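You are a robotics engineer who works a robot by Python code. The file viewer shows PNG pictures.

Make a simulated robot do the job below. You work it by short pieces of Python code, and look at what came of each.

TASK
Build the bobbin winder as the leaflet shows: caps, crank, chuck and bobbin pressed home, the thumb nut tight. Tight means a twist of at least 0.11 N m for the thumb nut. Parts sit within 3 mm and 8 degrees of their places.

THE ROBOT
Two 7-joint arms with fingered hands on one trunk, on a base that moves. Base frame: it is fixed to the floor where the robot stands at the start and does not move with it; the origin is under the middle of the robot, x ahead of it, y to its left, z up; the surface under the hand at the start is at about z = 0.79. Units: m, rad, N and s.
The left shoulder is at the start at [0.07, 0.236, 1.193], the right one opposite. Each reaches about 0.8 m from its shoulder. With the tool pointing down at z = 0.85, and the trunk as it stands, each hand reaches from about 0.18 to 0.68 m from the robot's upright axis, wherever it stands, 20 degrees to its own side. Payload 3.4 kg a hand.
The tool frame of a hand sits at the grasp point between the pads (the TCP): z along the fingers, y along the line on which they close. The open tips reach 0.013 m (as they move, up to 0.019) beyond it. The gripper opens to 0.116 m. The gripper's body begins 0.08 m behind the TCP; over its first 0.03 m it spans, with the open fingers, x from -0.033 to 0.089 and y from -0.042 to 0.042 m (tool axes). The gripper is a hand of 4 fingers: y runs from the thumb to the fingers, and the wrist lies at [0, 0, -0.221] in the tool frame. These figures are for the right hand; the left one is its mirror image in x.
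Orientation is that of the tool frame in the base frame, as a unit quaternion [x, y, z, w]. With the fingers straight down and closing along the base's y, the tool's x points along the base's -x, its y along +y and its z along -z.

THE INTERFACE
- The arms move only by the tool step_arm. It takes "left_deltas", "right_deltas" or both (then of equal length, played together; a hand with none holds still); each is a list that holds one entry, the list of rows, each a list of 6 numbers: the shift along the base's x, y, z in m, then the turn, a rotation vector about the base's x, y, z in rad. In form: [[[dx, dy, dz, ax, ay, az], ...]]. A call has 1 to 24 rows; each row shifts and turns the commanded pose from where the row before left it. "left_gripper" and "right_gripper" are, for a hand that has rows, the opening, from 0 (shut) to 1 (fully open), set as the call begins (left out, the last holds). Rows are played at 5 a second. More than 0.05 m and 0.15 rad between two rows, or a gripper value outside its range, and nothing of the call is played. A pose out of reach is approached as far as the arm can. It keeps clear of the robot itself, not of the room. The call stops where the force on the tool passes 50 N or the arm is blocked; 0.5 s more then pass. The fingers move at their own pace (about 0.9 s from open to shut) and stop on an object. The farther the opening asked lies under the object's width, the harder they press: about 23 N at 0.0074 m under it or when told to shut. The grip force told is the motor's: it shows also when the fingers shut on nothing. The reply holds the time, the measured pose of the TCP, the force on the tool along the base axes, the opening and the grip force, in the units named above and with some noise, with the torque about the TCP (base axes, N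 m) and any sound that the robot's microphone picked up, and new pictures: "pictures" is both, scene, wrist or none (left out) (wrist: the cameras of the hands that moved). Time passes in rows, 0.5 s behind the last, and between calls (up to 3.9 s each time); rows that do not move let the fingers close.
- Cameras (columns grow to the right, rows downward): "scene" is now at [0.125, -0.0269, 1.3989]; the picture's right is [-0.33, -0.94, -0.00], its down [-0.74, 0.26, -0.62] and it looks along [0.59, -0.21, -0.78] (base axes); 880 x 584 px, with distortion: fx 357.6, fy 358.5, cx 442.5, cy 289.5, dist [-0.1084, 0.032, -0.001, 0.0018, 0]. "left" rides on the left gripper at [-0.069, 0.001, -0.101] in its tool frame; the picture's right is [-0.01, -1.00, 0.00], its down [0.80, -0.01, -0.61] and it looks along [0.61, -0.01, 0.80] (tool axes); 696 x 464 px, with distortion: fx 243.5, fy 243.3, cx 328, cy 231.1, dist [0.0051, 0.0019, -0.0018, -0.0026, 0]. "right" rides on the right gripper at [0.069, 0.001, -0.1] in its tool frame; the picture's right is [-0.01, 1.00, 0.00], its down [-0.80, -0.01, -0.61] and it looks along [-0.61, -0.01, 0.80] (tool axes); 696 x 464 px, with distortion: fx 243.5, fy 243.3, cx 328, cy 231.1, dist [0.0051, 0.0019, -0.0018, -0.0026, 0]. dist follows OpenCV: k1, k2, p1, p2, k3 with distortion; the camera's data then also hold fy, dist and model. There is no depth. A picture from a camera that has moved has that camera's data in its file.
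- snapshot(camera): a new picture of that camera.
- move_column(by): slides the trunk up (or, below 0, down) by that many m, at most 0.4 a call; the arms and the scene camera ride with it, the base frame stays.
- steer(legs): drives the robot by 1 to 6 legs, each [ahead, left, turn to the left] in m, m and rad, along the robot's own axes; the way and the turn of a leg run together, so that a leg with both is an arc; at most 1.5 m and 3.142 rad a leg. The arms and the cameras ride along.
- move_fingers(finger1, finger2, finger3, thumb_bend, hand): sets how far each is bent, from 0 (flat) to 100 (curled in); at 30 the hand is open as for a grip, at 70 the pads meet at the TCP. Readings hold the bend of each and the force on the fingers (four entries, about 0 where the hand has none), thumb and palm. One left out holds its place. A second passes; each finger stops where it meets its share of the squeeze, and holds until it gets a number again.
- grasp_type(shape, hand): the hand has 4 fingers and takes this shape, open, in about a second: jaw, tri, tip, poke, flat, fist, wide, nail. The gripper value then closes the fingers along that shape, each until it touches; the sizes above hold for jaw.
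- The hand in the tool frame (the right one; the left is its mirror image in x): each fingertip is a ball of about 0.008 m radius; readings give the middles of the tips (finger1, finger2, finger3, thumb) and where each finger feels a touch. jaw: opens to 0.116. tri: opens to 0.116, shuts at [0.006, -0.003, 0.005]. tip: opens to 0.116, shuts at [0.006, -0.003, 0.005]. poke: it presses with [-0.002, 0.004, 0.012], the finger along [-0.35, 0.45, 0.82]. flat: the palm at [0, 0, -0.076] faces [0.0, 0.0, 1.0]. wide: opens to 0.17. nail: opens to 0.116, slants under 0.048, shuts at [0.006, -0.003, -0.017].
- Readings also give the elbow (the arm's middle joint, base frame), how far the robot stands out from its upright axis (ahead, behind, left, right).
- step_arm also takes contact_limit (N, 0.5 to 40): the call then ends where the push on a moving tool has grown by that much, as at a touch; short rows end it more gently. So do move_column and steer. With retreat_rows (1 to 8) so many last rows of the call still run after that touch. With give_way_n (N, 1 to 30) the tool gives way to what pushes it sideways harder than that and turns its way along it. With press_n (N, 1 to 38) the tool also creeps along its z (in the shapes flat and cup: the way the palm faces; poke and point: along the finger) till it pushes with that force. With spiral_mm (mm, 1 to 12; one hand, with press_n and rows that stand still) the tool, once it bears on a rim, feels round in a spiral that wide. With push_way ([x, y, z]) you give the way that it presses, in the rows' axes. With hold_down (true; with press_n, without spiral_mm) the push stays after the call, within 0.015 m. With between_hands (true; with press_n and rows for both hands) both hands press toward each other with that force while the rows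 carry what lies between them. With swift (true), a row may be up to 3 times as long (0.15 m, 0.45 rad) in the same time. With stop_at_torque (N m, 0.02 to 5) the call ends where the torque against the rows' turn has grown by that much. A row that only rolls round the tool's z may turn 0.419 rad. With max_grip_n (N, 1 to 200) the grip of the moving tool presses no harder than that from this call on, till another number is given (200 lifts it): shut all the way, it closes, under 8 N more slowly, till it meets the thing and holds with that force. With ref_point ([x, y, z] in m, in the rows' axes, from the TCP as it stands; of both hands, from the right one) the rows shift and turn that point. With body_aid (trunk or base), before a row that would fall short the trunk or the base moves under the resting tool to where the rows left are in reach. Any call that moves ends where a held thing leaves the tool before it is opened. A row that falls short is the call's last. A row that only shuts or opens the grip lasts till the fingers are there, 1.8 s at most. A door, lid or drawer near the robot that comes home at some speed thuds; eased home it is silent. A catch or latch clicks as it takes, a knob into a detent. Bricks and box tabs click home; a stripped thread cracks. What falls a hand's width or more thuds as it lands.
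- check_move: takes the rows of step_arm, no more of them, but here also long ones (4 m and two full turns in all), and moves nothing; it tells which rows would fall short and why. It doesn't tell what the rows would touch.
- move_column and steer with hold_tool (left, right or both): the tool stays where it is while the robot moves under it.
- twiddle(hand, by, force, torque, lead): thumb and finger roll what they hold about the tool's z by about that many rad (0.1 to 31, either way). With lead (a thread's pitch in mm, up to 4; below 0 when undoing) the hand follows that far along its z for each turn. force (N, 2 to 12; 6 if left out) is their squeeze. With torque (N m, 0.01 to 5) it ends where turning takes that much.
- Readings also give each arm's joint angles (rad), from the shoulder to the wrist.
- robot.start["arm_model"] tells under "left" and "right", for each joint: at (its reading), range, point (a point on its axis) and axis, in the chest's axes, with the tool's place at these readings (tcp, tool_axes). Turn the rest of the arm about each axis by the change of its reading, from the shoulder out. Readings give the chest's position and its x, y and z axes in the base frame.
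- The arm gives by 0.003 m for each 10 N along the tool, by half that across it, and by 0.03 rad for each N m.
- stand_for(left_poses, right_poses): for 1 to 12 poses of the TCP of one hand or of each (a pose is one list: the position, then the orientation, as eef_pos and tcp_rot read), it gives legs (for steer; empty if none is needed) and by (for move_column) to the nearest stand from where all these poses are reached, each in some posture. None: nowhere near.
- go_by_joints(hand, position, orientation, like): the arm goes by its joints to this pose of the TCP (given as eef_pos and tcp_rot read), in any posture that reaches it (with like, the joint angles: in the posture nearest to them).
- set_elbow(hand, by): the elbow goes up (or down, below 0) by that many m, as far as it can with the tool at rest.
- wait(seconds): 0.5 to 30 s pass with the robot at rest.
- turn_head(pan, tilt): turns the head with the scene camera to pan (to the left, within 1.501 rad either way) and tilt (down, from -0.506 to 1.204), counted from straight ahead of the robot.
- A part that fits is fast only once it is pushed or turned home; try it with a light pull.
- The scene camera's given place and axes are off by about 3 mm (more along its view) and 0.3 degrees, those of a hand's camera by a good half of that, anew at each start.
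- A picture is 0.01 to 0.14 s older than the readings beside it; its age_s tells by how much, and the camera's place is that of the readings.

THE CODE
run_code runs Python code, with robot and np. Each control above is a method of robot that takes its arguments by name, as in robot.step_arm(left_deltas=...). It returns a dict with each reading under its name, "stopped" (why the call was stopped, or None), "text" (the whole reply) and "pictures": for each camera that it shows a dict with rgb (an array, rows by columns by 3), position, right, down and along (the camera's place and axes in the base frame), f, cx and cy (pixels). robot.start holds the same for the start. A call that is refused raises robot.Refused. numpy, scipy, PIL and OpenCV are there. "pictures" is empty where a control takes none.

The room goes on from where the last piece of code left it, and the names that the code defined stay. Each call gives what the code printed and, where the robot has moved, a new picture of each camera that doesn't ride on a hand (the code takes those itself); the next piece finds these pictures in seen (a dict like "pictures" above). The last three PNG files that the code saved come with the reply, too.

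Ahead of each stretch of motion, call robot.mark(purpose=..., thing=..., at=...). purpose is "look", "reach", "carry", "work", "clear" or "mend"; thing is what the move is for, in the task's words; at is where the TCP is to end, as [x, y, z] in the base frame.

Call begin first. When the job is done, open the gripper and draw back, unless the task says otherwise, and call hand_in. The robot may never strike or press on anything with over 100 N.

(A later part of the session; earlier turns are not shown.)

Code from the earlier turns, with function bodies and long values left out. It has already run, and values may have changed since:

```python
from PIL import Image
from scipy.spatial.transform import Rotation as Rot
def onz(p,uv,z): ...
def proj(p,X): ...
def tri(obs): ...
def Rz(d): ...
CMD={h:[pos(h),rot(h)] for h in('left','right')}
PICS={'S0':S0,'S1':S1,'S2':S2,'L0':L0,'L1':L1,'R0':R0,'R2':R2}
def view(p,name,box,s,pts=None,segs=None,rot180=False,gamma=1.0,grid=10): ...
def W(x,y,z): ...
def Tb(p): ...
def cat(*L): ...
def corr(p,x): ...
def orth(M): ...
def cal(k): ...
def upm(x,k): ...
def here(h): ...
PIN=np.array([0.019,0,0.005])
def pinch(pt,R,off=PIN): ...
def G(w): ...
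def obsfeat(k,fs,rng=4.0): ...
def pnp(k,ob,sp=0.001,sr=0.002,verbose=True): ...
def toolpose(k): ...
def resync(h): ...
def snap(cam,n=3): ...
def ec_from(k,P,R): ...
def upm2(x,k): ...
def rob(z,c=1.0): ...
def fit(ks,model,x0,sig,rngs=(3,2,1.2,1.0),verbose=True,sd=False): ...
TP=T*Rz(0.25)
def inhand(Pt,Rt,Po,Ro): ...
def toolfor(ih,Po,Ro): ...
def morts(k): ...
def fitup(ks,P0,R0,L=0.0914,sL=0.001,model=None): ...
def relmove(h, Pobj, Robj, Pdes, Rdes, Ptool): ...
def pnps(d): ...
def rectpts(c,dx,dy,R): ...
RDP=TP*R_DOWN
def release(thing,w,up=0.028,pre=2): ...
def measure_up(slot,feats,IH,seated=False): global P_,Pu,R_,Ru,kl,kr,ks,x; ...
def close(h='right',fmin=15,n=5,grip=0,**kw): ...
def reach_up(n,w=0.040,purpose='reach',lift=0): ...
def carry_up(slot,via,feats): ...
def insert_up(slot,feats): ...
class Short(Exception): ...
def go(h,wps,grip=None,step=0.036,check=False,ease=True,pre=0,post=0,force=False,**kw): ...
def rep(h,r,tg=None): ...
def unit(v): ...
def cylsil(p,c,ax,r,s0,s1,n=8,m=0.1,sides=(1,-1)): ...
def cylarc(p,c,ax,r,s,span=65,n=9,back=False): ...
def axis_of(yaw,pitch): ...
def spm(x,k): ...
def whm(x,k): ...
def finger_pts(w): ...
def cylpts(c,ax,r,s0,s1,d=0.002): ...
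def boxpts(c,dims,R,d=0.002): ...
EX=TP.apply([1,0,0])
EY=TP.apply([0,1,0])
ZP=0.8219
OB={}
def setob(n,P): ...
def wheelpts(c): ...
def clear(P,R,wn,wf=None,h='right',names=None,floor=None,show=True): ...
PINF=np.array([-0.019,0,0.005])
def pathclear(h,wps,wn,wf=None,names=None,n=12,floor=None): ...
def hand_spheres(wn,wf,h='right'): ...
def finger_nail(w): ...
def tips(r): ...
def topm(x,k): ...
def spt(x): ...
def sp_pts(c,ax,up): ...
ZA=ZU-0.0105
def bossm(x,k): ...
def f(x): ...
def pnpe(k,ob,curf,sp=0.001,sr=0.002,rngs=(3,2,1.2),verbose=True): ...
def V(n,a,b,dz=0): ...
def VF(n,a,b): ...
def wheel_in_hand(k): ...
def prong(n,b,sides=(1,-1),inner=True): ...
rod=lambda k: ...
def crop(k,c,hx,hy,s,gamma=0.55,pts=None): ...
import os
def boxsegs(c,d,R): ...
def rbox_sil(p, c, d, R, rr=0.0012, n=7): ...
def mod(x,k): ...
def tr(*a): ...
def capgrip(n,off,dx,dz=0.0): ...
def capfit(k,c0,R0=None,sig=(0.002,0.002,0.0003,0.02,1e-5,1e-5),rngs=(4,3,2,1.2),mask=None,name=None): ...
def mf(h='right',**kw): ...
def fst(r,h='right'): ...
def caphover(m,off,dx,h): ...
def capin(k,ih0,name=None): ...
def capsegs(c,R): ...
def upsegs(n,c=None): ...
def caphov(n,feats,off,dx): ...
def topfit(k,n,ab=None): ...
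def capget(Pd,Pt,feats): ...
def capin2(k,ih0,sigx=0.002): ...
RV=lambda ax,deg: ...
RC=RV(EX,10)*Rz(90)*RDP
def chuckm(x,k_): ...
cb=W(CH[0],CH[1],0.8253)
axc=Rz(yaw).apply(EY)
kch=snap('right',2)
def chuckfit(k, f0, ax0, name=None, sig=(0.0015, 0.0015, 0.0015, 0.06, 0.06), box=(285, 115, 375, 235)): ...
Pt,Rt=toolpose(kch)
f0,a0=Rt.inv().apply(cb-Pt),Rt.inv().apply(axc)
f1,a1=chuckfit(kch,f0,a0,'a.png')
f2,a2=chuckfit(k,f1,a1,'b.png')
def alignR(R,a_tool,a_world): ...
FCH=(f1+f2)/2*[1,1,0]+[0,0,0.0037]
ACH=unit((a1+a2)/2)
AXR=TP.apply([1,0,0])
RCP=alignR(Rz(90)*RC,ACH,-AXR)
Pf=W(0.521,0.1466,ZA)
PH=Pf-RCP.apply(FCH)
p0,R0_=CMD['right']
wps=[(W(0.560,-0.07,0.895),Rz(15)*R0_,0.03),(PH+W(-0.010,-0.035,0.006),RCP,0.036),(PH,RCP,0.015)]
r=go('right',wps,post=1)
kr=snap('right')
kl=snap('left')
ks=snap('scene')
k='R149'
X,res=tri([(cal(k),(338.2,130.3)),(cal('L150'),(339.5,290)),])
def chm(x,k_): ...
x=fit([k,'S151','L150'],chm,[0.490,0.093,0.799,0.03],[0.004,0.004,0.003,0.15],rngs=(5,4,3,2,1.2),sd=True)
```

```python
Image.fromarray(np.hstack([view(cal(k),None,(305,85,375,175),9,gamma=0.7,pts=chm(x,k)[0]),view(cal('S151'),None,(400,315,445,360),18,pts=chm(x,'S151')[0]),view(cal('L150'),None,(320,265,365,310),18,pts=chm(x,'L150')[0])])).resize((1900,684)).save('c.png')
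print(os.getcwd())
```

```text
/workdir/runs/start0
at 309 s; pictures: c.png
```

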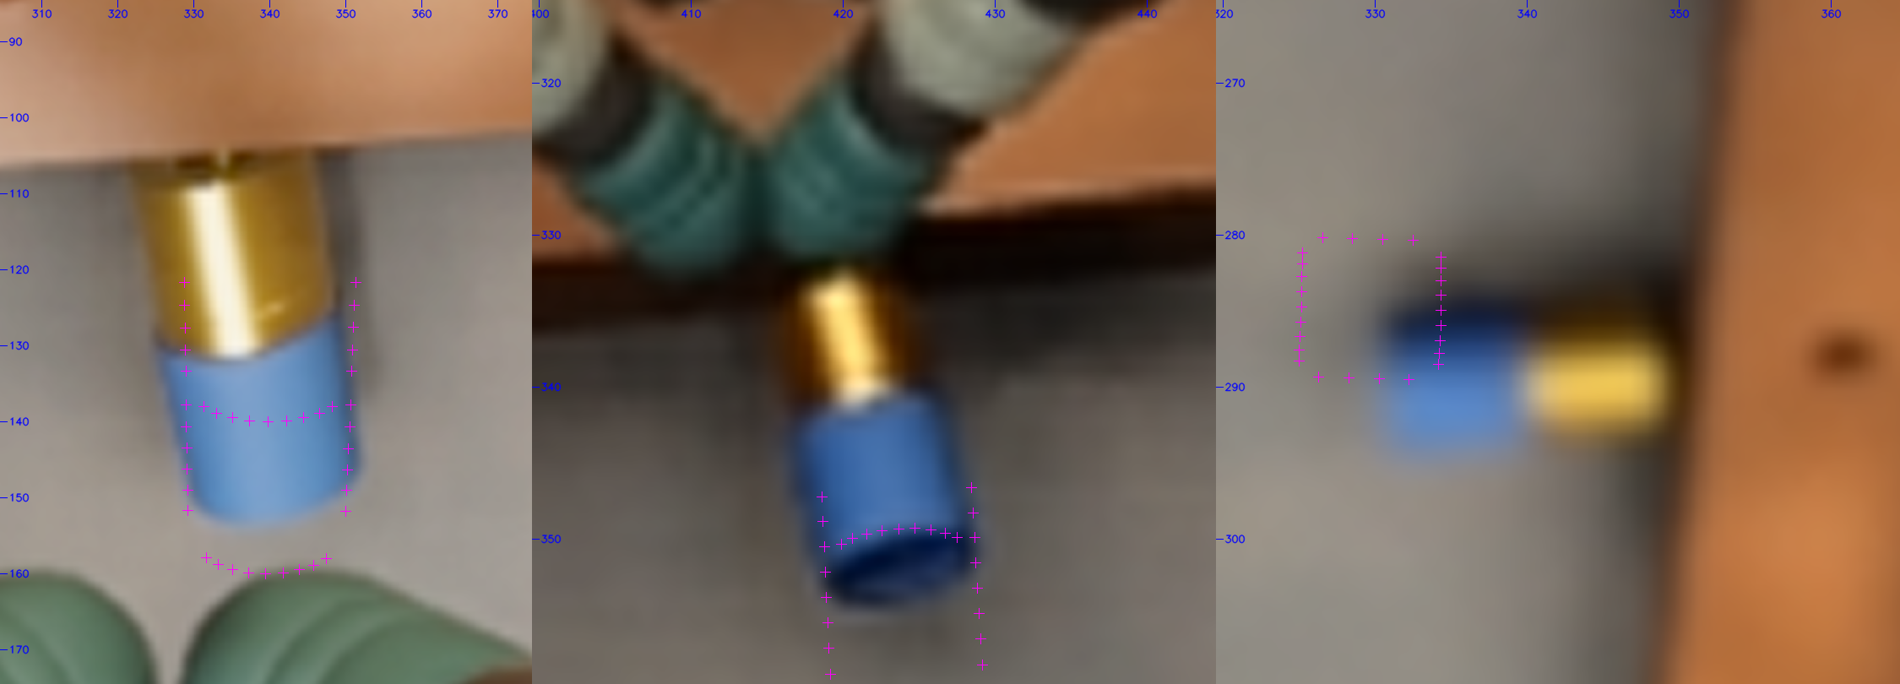

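```python
x=fit([k,'S151','L150'],chm,[0.4985,0.0965,0.810,0.07],[0.004,0.004,0.003,0.15],rngs=(4,3,2,1.5,1.2),sd=True);print(x,np.degrees(x[3]))
Image.fromarray(np.hstack([view(cal(k),None,(305,85,375,175),9,gamma=0.7,pts=chm(x,k)[0]),view(cal('S151'),None,(400,315,445,360),18,pts=chm(x,'S151')[0]),view(cal('L150'),None,(320,265,365,310),18,pts=chm(x,'L150')[0])])).resize((1900,684)).save('c.png')
CH2=x
```

```text
med res px 0.25 n 89 sd [ 0.23  0.31  0.44 16.36]
[0.4996 0.0977 0.8079 0.1174] 6.728095499303957
at 309 s; pictures: c.png
```

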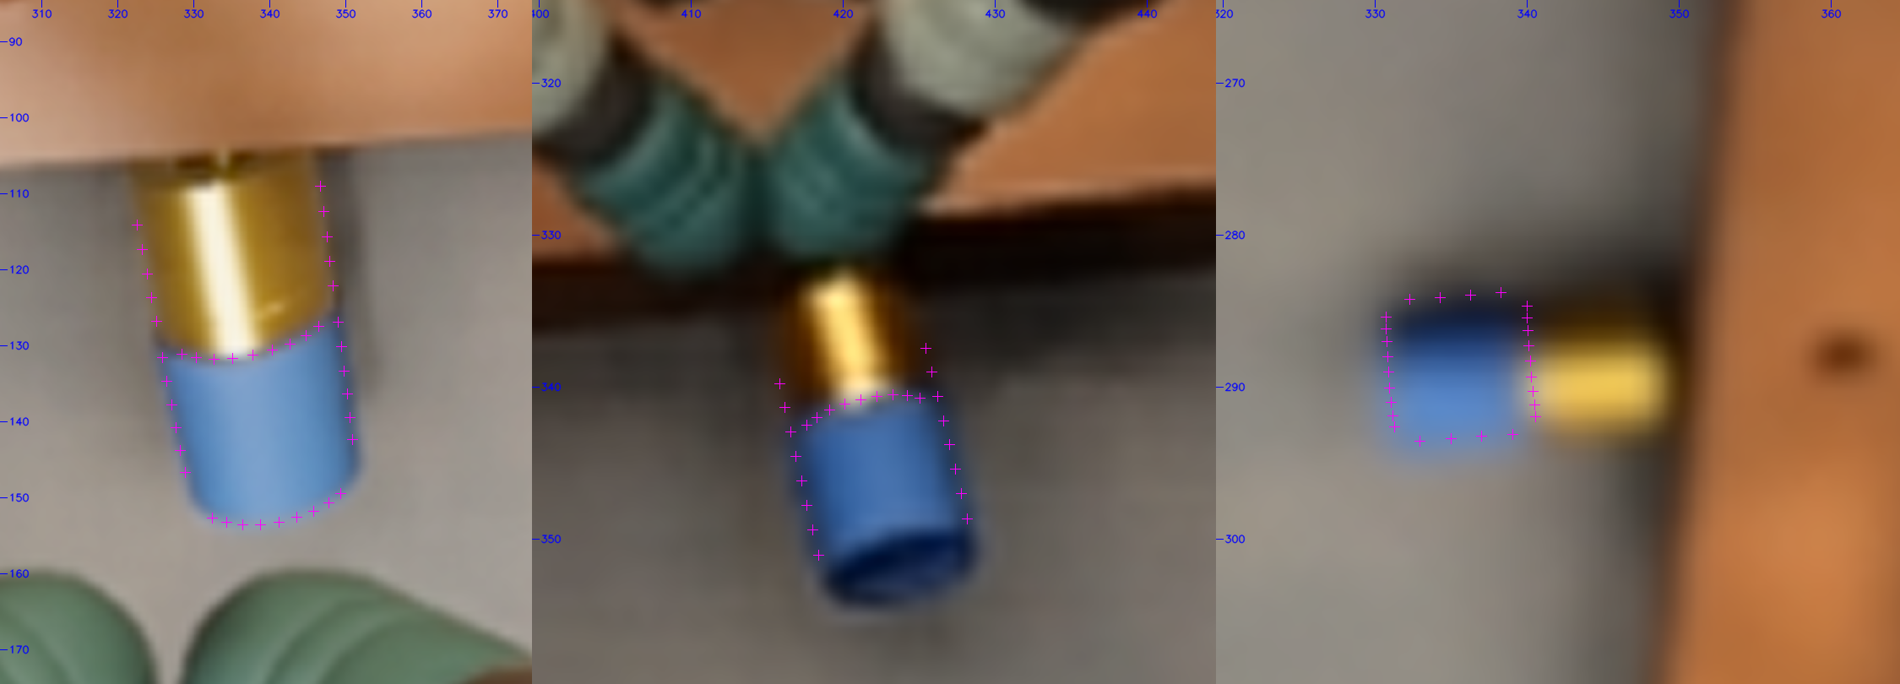

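```python
def rodm(x,k_):
    p=cal(k_);o=[]
    for j,(ks_) in enumerate((('R143','R149','R112','R137'),('R143','R149','R127','R137'))):
        if k_ not in ks_: continue
        c=W(*x[3*j:3*j+3]);s1={'R112':0.014,'R127':0.014,'R149':0.008}.get(k_,0.013)
        if k_=='R137': o.append(cylsil(p,c,AXR,0.004,0.004,s1,6))
        elif k_ in('R112','R127'): o+=[cylsil(p,c,AXR,0.004,0.001,s1,6),cylarc(p,c,AXR,0.0034,0,60,7,back=True)]
        else: o+=[cylsil(p,c,AXR,0.004,0.001,s1,6),cylarc(p,c,AXR,0.0034,0,60,7)]
    return cat(*o)
kk=['R143','R149','R112','R127','R137']
xr=fit(kk,rodm,[0.528,0.1468,0.889,0.528,0.2158,0.889],[0.002]*6,sd=True);print(xr)
ims=[]
for k_,j in(('R143',0),('R143',1),('R149',0),('R149',1),('R112',0),('R127',1)):
    uv=proj(cal(k_),W(*xr[3*j:3*j+3])+AXR*0.005)[0];ims.append(view(cal(k_),None,(uv[0]-30,uv[1]-30,uv[0]+30,uv[1]+30),10,gamma=0.7,pts=rodm(xr,k_)[0])[:590,:590])
Image.fromarray(np.vstack([np.hstack(ims[:3]),np.hstack(ims[3:])])).save('c.png')
```

```text
med res px 0.24 n 123 sd [0.09 0.07 0.18 0.09 0.1  0.15]
[0.5275 0.1468 0.8877 0.5273 0.216  0.8881]
at 309 s; pictures: c.png
```

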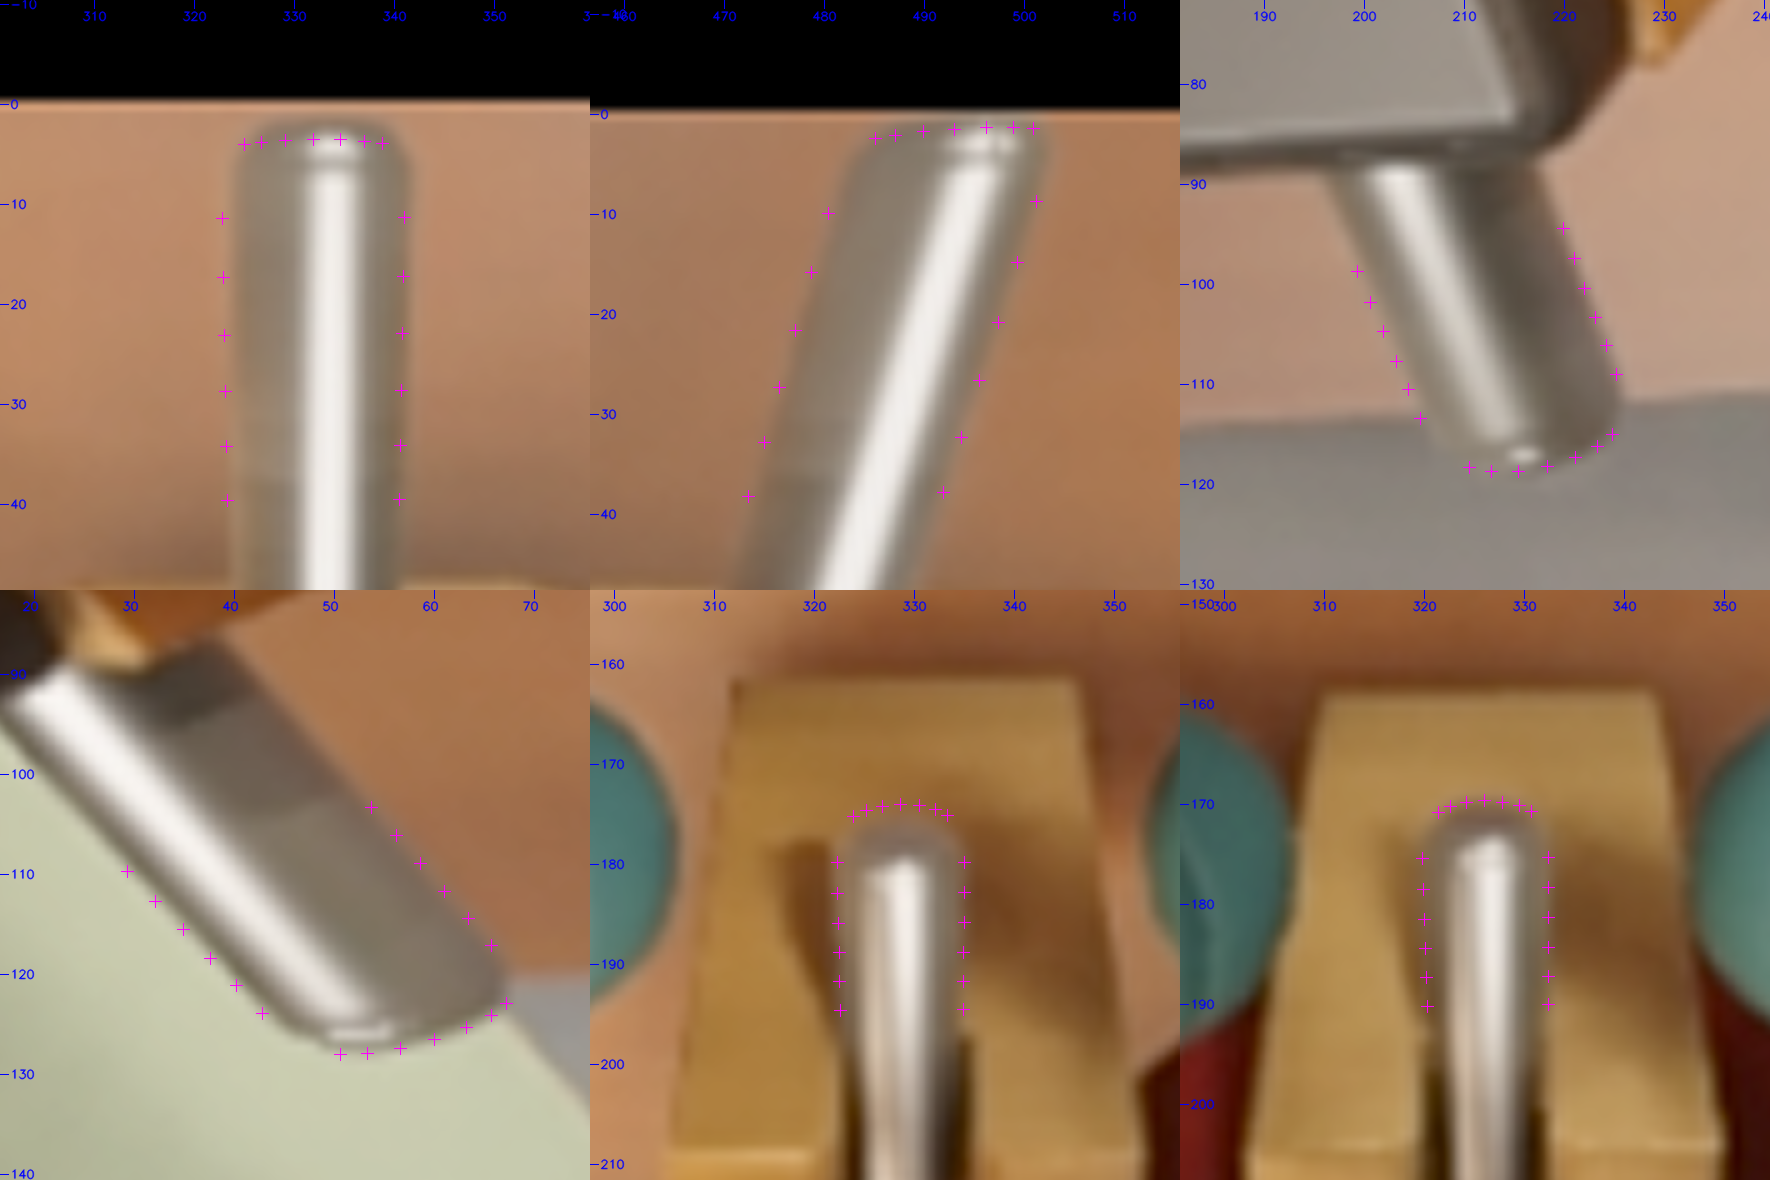

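```python
RODS=W(0.5275,0.1468,0.888);RODW=W(0.5273,0.216,0.8882);ZM=0.799
setob('plate',boxpts(W(0.5625,0.145,(ZM+ZP)/2),(0.120,0.31,ZP-ZM),TP))
yaw=np.degrees(CH2[3]);axc=Rz(yaw).apply(-EX);cb=W(*CH2[:3])
RCm=Rz(yaw)*RV(EY,2)*Rz(180)*RDP
Pd=pinch(cb+axc*0.0145,RCm,PIN);print(clear(Pd,RCm,0.032,0.032),RCm.apply(PIN)-RCm.apply(PINF))
PH=Pd+[0,0,0.024]
robot.mark(purpose='mend',thing='chuck',at=Pd.tolist())
r=go('right',[(PH,RCm,0.018)],grip=G(0.032),post=1);fst(r)
k=snap('right',3);print(k)
Image.fromarray(PICS[k]['rgb']).resize((1392,928),Image.LANCZOS).save('b.png')
ks=snap('scene',2);kl=snap('left',2)
```

```text
{'mNR': 11.8, 'cap1': 10.9, 'plate': 3.7} [ 0.0379 -0.0015 -0.0013]
[311.2] r cmd=[0.4665 0.0937 0.8376] read-cmd=[-0.4  0.2 -1.1] cam-cmd=[1.2 0.7 0.1] rot=[-0.1 -0.1  0.1] F'=[ 0.2 -0.7  0. ] Tq'=[-0.01 -0.01  0.02] w=0.0312 ff=[0.0, 0.0, 0.1, 0.1, 0.1, 0.0] stop=None
[311.2] tip w=0.0312 gf=0.0 bend=[59.0, 59.0, 59.0, 59.0] ff=[0.0, 0.0, 0.1, 0.1, 0.1, 0.0] F'=[ 0.2 -0.7  0. ] tips=[[18.5, 24.9, 5.5], [-19.2, 24.0, 4.8], [-19.3, -23.5, 4.6], [18.0, -23.4, 4.8]] touch=None
R152
at 311 s; pictures: scene, b.png
```

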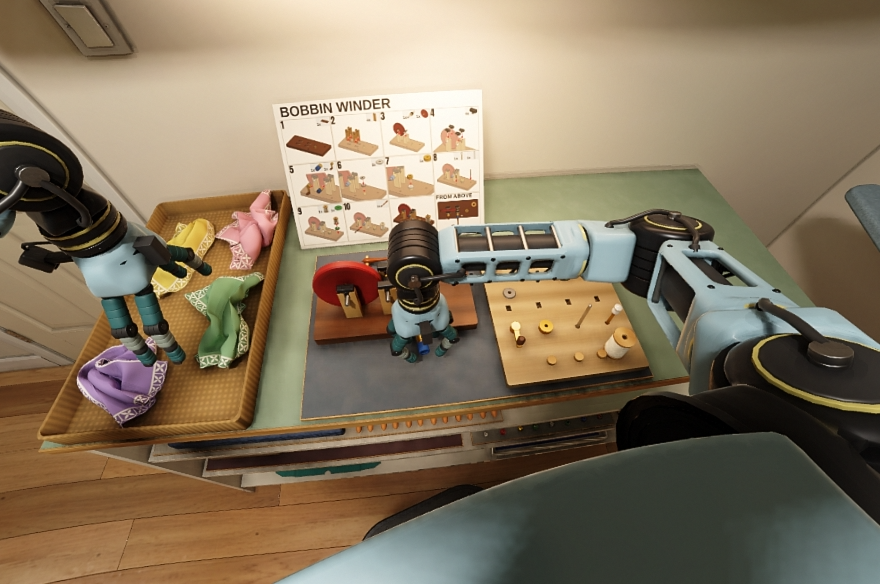

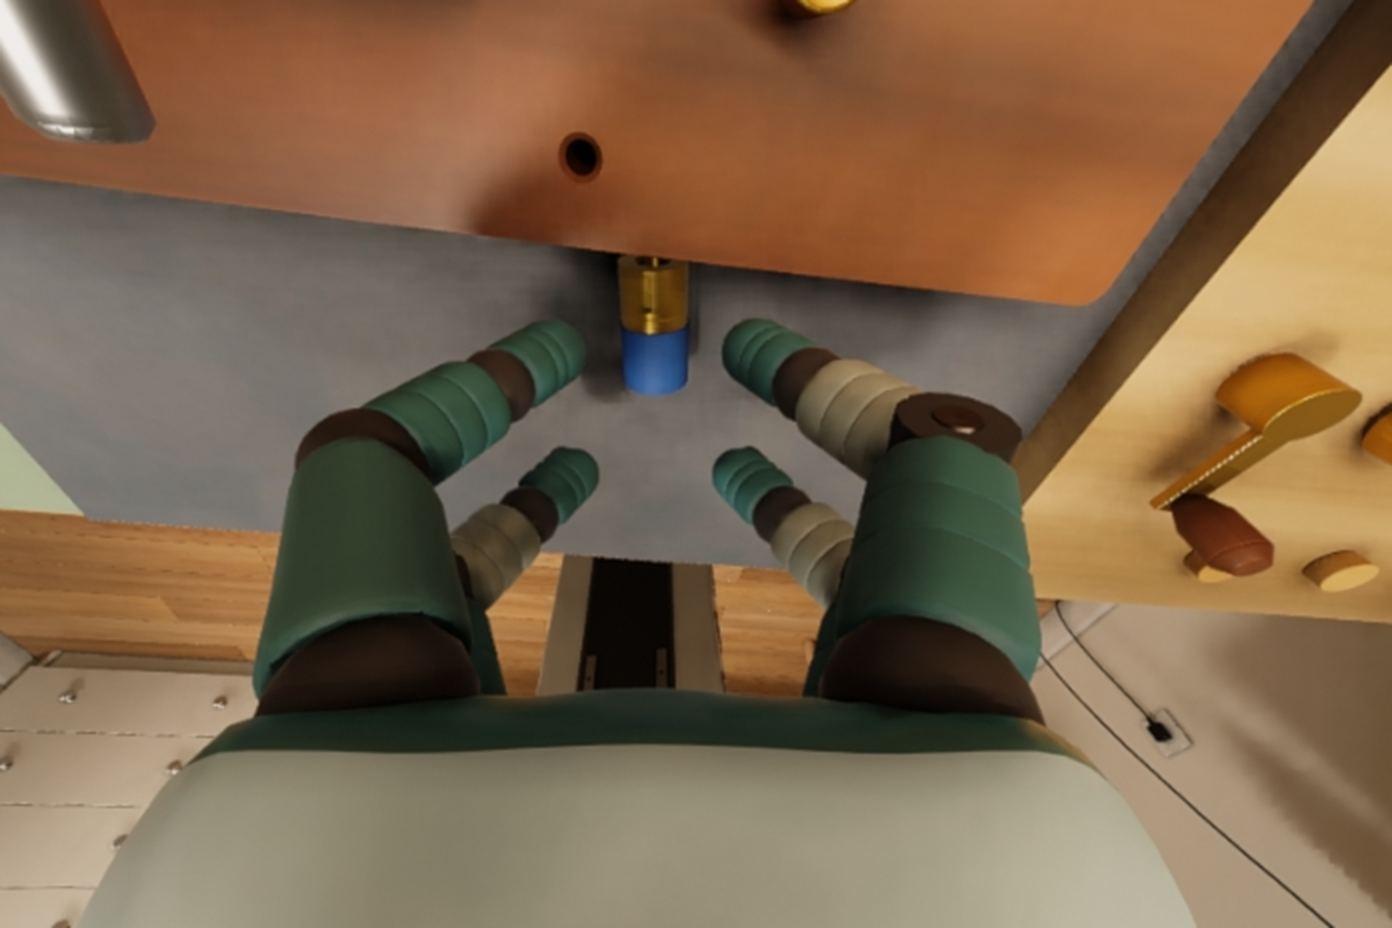

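```python
k='R152';pnp(k,obsfeat(k,['hG']));Pt,Rt=toolpose(k);print('tool',Tb(Pt))
x=fit([k,'R149','L150','S151'],chm,CH2,[0.002,0.002,0.001,0.05],sd=True);print(x,np.degrees(x[3]))
x=fit([k],chm,x,[0.002,0.002,1e-5,0.05],sd=True);print(x,np.degrees(x[3]))
yaw=np.degrees(x[3]);axc=Rz(yaw).apply(-EX);cb=W(*x[:3])
RCm=Rz(yaw)*RV(EY,2)*Rz(180)*RDP
Pd=pinch(cb+axc*0.0145,RCm,PIN);p0,R0_=CMD['right'];Pg=p0+Pd-Pt;print(Tb(Pd-Pt))
r=go('right',[(Pg+[0,0,0.008],RCm,0.006),(Pg-[0,0,0.004],RCm,0.002)],grip=G(0.026),ease=False,contact_limit=2.5);fst(r)
r=go('right',[],pre=3,press_n=4);fst(r)
k=snap('right',1);pnp(k,obsfeat(k,['hG']));Pt2=toolpose(k)[0];print('tool',Tb(Pt2),'want',Tb(Pd))
view(cal(k),'b.png',(230,100,430,280),6,gamma=0.7);None
```

```text
R152 pnp shift T-frame mm [-1.42 -0.02  0.2 ] deg [0.   0.04 0.  ] {'hG': [-0.0, 0.1]}
tool [0.4662 0.0944 0.838 ]
med res px 0.28 n 116 sd [ 0.2   0.19  0.38 10.11]
[0.499  0.0985 0.809  0.1211] 6.9392621615868695
med res px 0.19 n 39 sd [ 0.13  0.2   0.01 11.35]
[0.4989 0.0986 0.809  0.1247] 7.142540575992727
[-0.0004 -0.0001 -0.0233]
[313.8] r cmd=[0.4661 0.0936 0.8103] read-cmd=[0.9 1.1 3.2] cam-cmd=[2.2 0.1 3.1] rot=[-0.  -0.   0.2] F'=[ 0.7 -0.7  1.7] Tq'=[-0.01 -0.    0.  ] w=0.0262 ff=[0.5, 0.0, 0.0, 0.0, 0.7, 0.0] stop=stopped in row 10 (right hand): the force on the tool changed by as mu
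[313.8] tip w=0.0262 gf=0.1 bend=[61.0, 61.0, 61.0, 61.0] ff=[0.5, 0.0, 0.0, 0.0, 0.7, 0.0] F'=[ 0.7 -0.7  1.7] tips=[[18.7, 20.4, 5.2], [-18.9, 21.1, 3.8], [-18.7, -21.8, 3.9], [19.3, -21.1, 4.2]] touch=[[0.0232, 0.022, 0.0141], None, None, [0.0231, -0.0231, 0.0139]]
[314.6] r cmd=[0.4677 0.0942 0.8135] read-cmd=[-0.8  1.  -0.7] cam-cmd=[-0.2  1.1  1.1] rot=[-0.1 -0.1 -0.1] F'=[-0.4  0.   4.5] Tq'=[ 0.1  -0.09 -0.01] w=0.0257 ff=[0.0, 0.0, 0.1, 0.0, 4.1, 0.0] stop=None
[314.6] tip w=0.0257 gf=0.1 bend=[61.0, 61.0, 61.0, 61.0] ff=[0.0, 0.0, 0.1, 0.0, 4.1, 0.0] F'=[-0.4  0.   4.5] tips=[[19.2, 21.7, 4.1], [-18.9, 21.1, 3.8], [-18.7, -21.8, 3.9], [18.3, -21.4, 5.4]] touch=[None, None, None, [0.0225, -0.0214, 0.0141]]
R155 pnp shift T-frame mm [-1.22 -0.5   0.15] deg [-0.01  0.03  0.01] {'hG': [0.0, 0.0]}
tool [0.4663 0.0948 0.8147] want [0.4658 0.0943 0.8146]
at 315 s; pictures: scene, b.png
```

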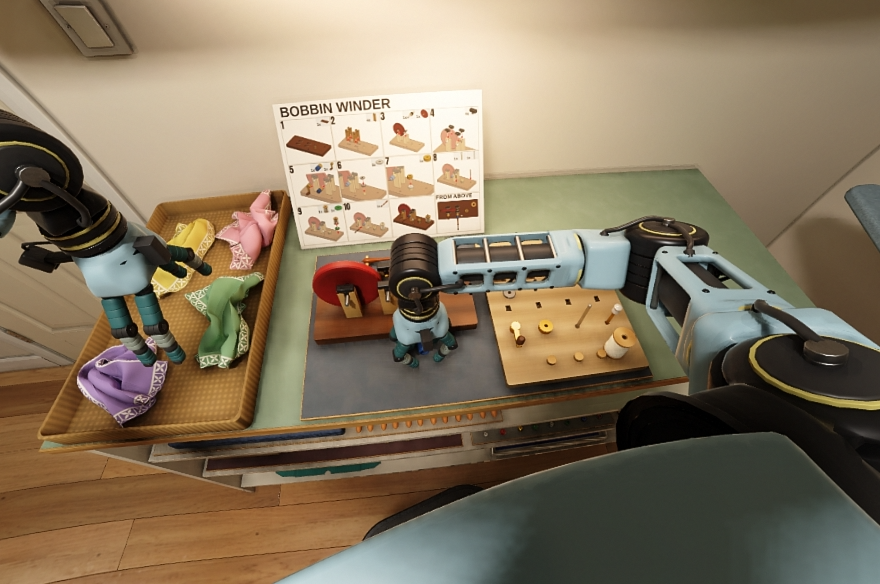

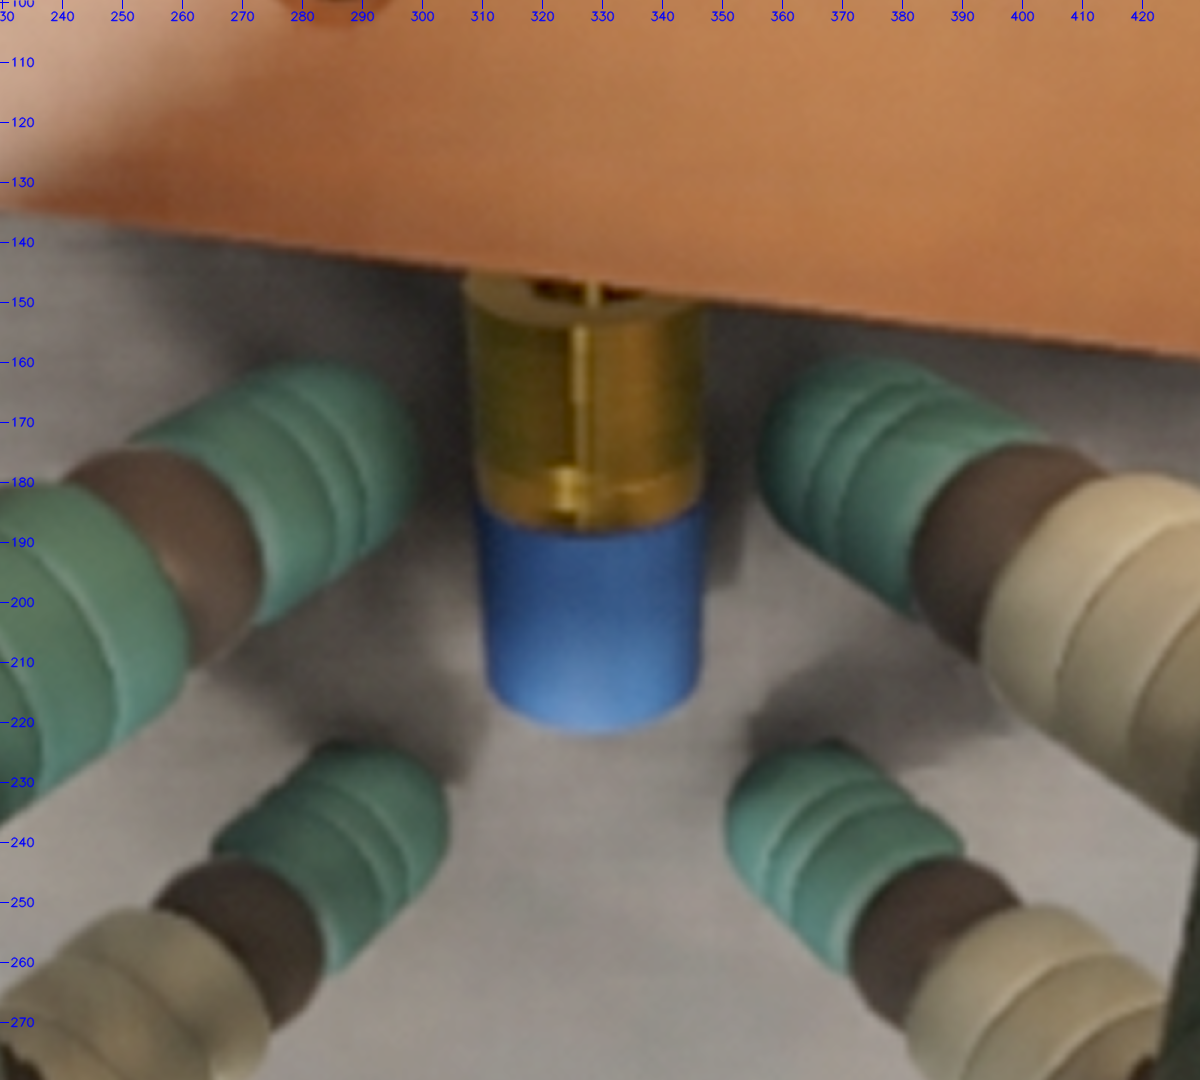

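```python
r=go('right',[],grip=0,pre=6,press_n=4,max_grip_n=10);fst(r)
kch=snap('right',1);pnp(kch,obsfeat(kch,['hG']));Pt,Rt=toolpose(kch);print('tool',Tb(Pt))
f0,a0=Rt.inv().apply(cb-Pt),Rt.inv().apply(axc);print((f0*1000).round(1),a0.round(3),'axis at grip',((f0+a0*0.0145)*1000).round(1))
view(cal(kch),'b.png',(230,100,430,280),6,gamma=0.7);None
```

```text
[316.4] r cmd=[0.4672 0.0953 0.8137] read-cmd=[-0.3 -1.2 -0.5] cam-cmd=[ 0.2 -0.6  0.2] rot=[-0.  0.  0.] F'=[ 0.6 -1.8  2.2] Tq'=[-0.05 -0.07 -0.02] w=0.0101 ff=[11.1, 0.0, 0.1, 0.0, 8.4, 0.0] stop=None
[316.4] tip w=0.0101 gf=10.5 bend=[65.0, 71.0, 72.0, 65.0] ff=[11.1, 0.0, 0.1, 0.0, 8.4, 0.0] F'=[ 0.6 -1.8  2.2] tips=[[18.8, 15.1, 4.4], [-19.4, 6.4, 4.1], [-18.7, -5.1, 3.5], [19.6, -12.9, 4.2]] touch=[[0.0188, 0.0095, 0.006], None, None, [0.018, -0.0085, 0.0037]]
R156 pnp shift T-frame mm [-1.03 -0.53  0.11] deg [-0.01  0.02  0.  ] {'hG': [0.0, 0.0]}
tool [0.4663 0.0941 0.814 ]
[33.  -0.1  3.9] [-0.999 -0.004  0.033] axis at grip [18.5 -0.2  4.4]
at 316 s; pictures: scene, b.png
```

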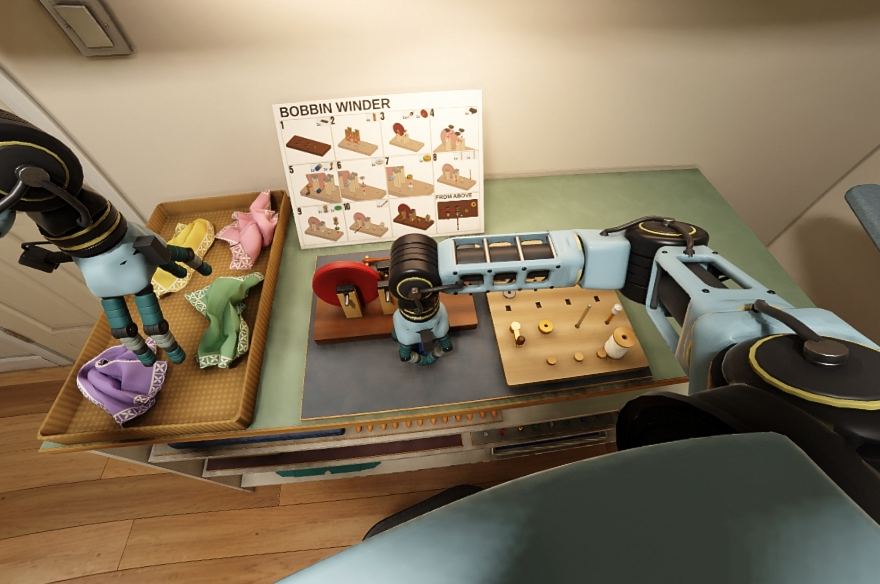

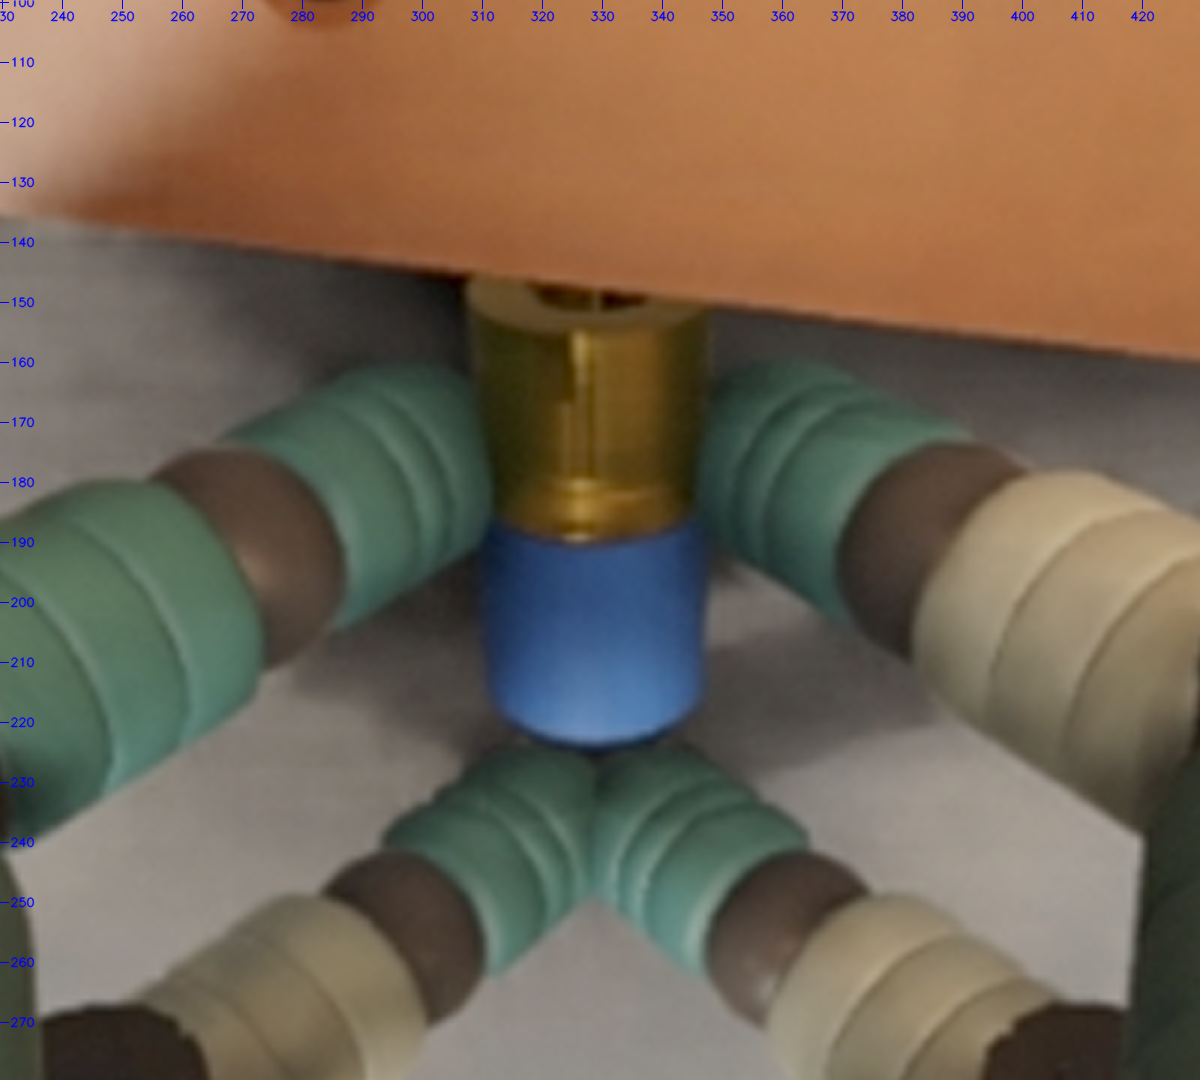

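```python
FCH=np.array([0.0330,0.0006,0.0040]);ACH=unit(np.array([-0.999,-0.004,0.033]))
RCP=alignR(RV(EY,2)*Rz(180)*RDP,ACH,-AXR)
PH=RODS-AXR*0.006-RCP.apply(FCH)
p0,R0_=CMD['right']
wps=[(p0+W(-0.002,0,0.012),R0_,0.006),(W(0.468,0.105,0.875),Rz(3)*RCP,0.025),(PH+W(-0.004,-0.008,0),RCP,0.025),(PH,RCP,0.008)]
print(pathclear('right',wps,0.017,0.0,names=['wheel','mNR','mNL','spin','stud','plate','cap1','cap2']))
robot.mark(purpose='carry',thing='chuck',at=PH.tolist())
r=go('right',wps,post=1);fst(r)
kr=snap('right',2);kl=snap('left',2);print(kr,kl)
pnp(kr,obsfeat(kr,['hG','nut']));Pt,Rt=toolpose(kr);print('tool',Tb(Pt))
f2,a2=chuckfit(kr,FCH,ACH,'a.png',sig=(0.001,0.001,0.0006,0.05,0.05),box=(275,70,385,235))
print('face',Tb(Pt+Rt.apply(f2)),'axis',Tb(Rt.apply(a2)))
Image.fromarray(PICS[kr]['rgb']).resize((1392,928),Image.LANCZOS).save('b.png')
view(cal(kl),'c.png',(325,270,415,350),10);None
```

```text
{'mNR': 10.2, 'plate': 3.6, 'cap1': 9.1}
[319.0] r cmd=[0.4886 0.1471 0.8931] read-cmd=[ 1.   0.5 -1.7] cam-cmd=[ 1.9  0.7 -0.9] rot=[-0.   0.1  0.1] F'=[-0.1  0.3  0. ] Tq'=[ 0.02 -0.02  0.02] w=0.0095 ff=[8.4, 0.0, 0.0, 0.0, 8.3, 0.0] stop=None
[319.0] tip w=0.0095 gf=9.8 bend=[65.0, 71.0, 72.0, 65.0] ff=[8.4, 0.0, 0.0, 0.0, 8.3, 0.0] F'=[-0.1  0.3  0. ] tips=[[18.8, 15.1, 4.4], [-19.4, 6.4, 4.1], [-18.7, -5.1, 3.5], [19.6, -12.9, 4.2]] touch=[[0.0187, 0.0095, 0.0043], None, None, [0.018, -0.0087, 0.0042]]
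R157 L158
R157 pnp shift T-frame mm [-1.37 -0.67  0.34] deg [0.02 0.05 0.22] {'hG': [0.0, 0.9], 'nut': [0.0, -0.4]}
tool [0.4891 0.1469 0.8926]
med res px 0.21 n 56 sd [0.16 0.18 0.37 8.25 8.81]
face [32.8  0.8  3.8] axis [-0.999  0.001  0.04 ]
face [0.5217 0.1465 0.8877] axis [-0.9999 -0.015  -0.004 ]
at 319 s; pictures: scene, a.png, b.png, c.png
```

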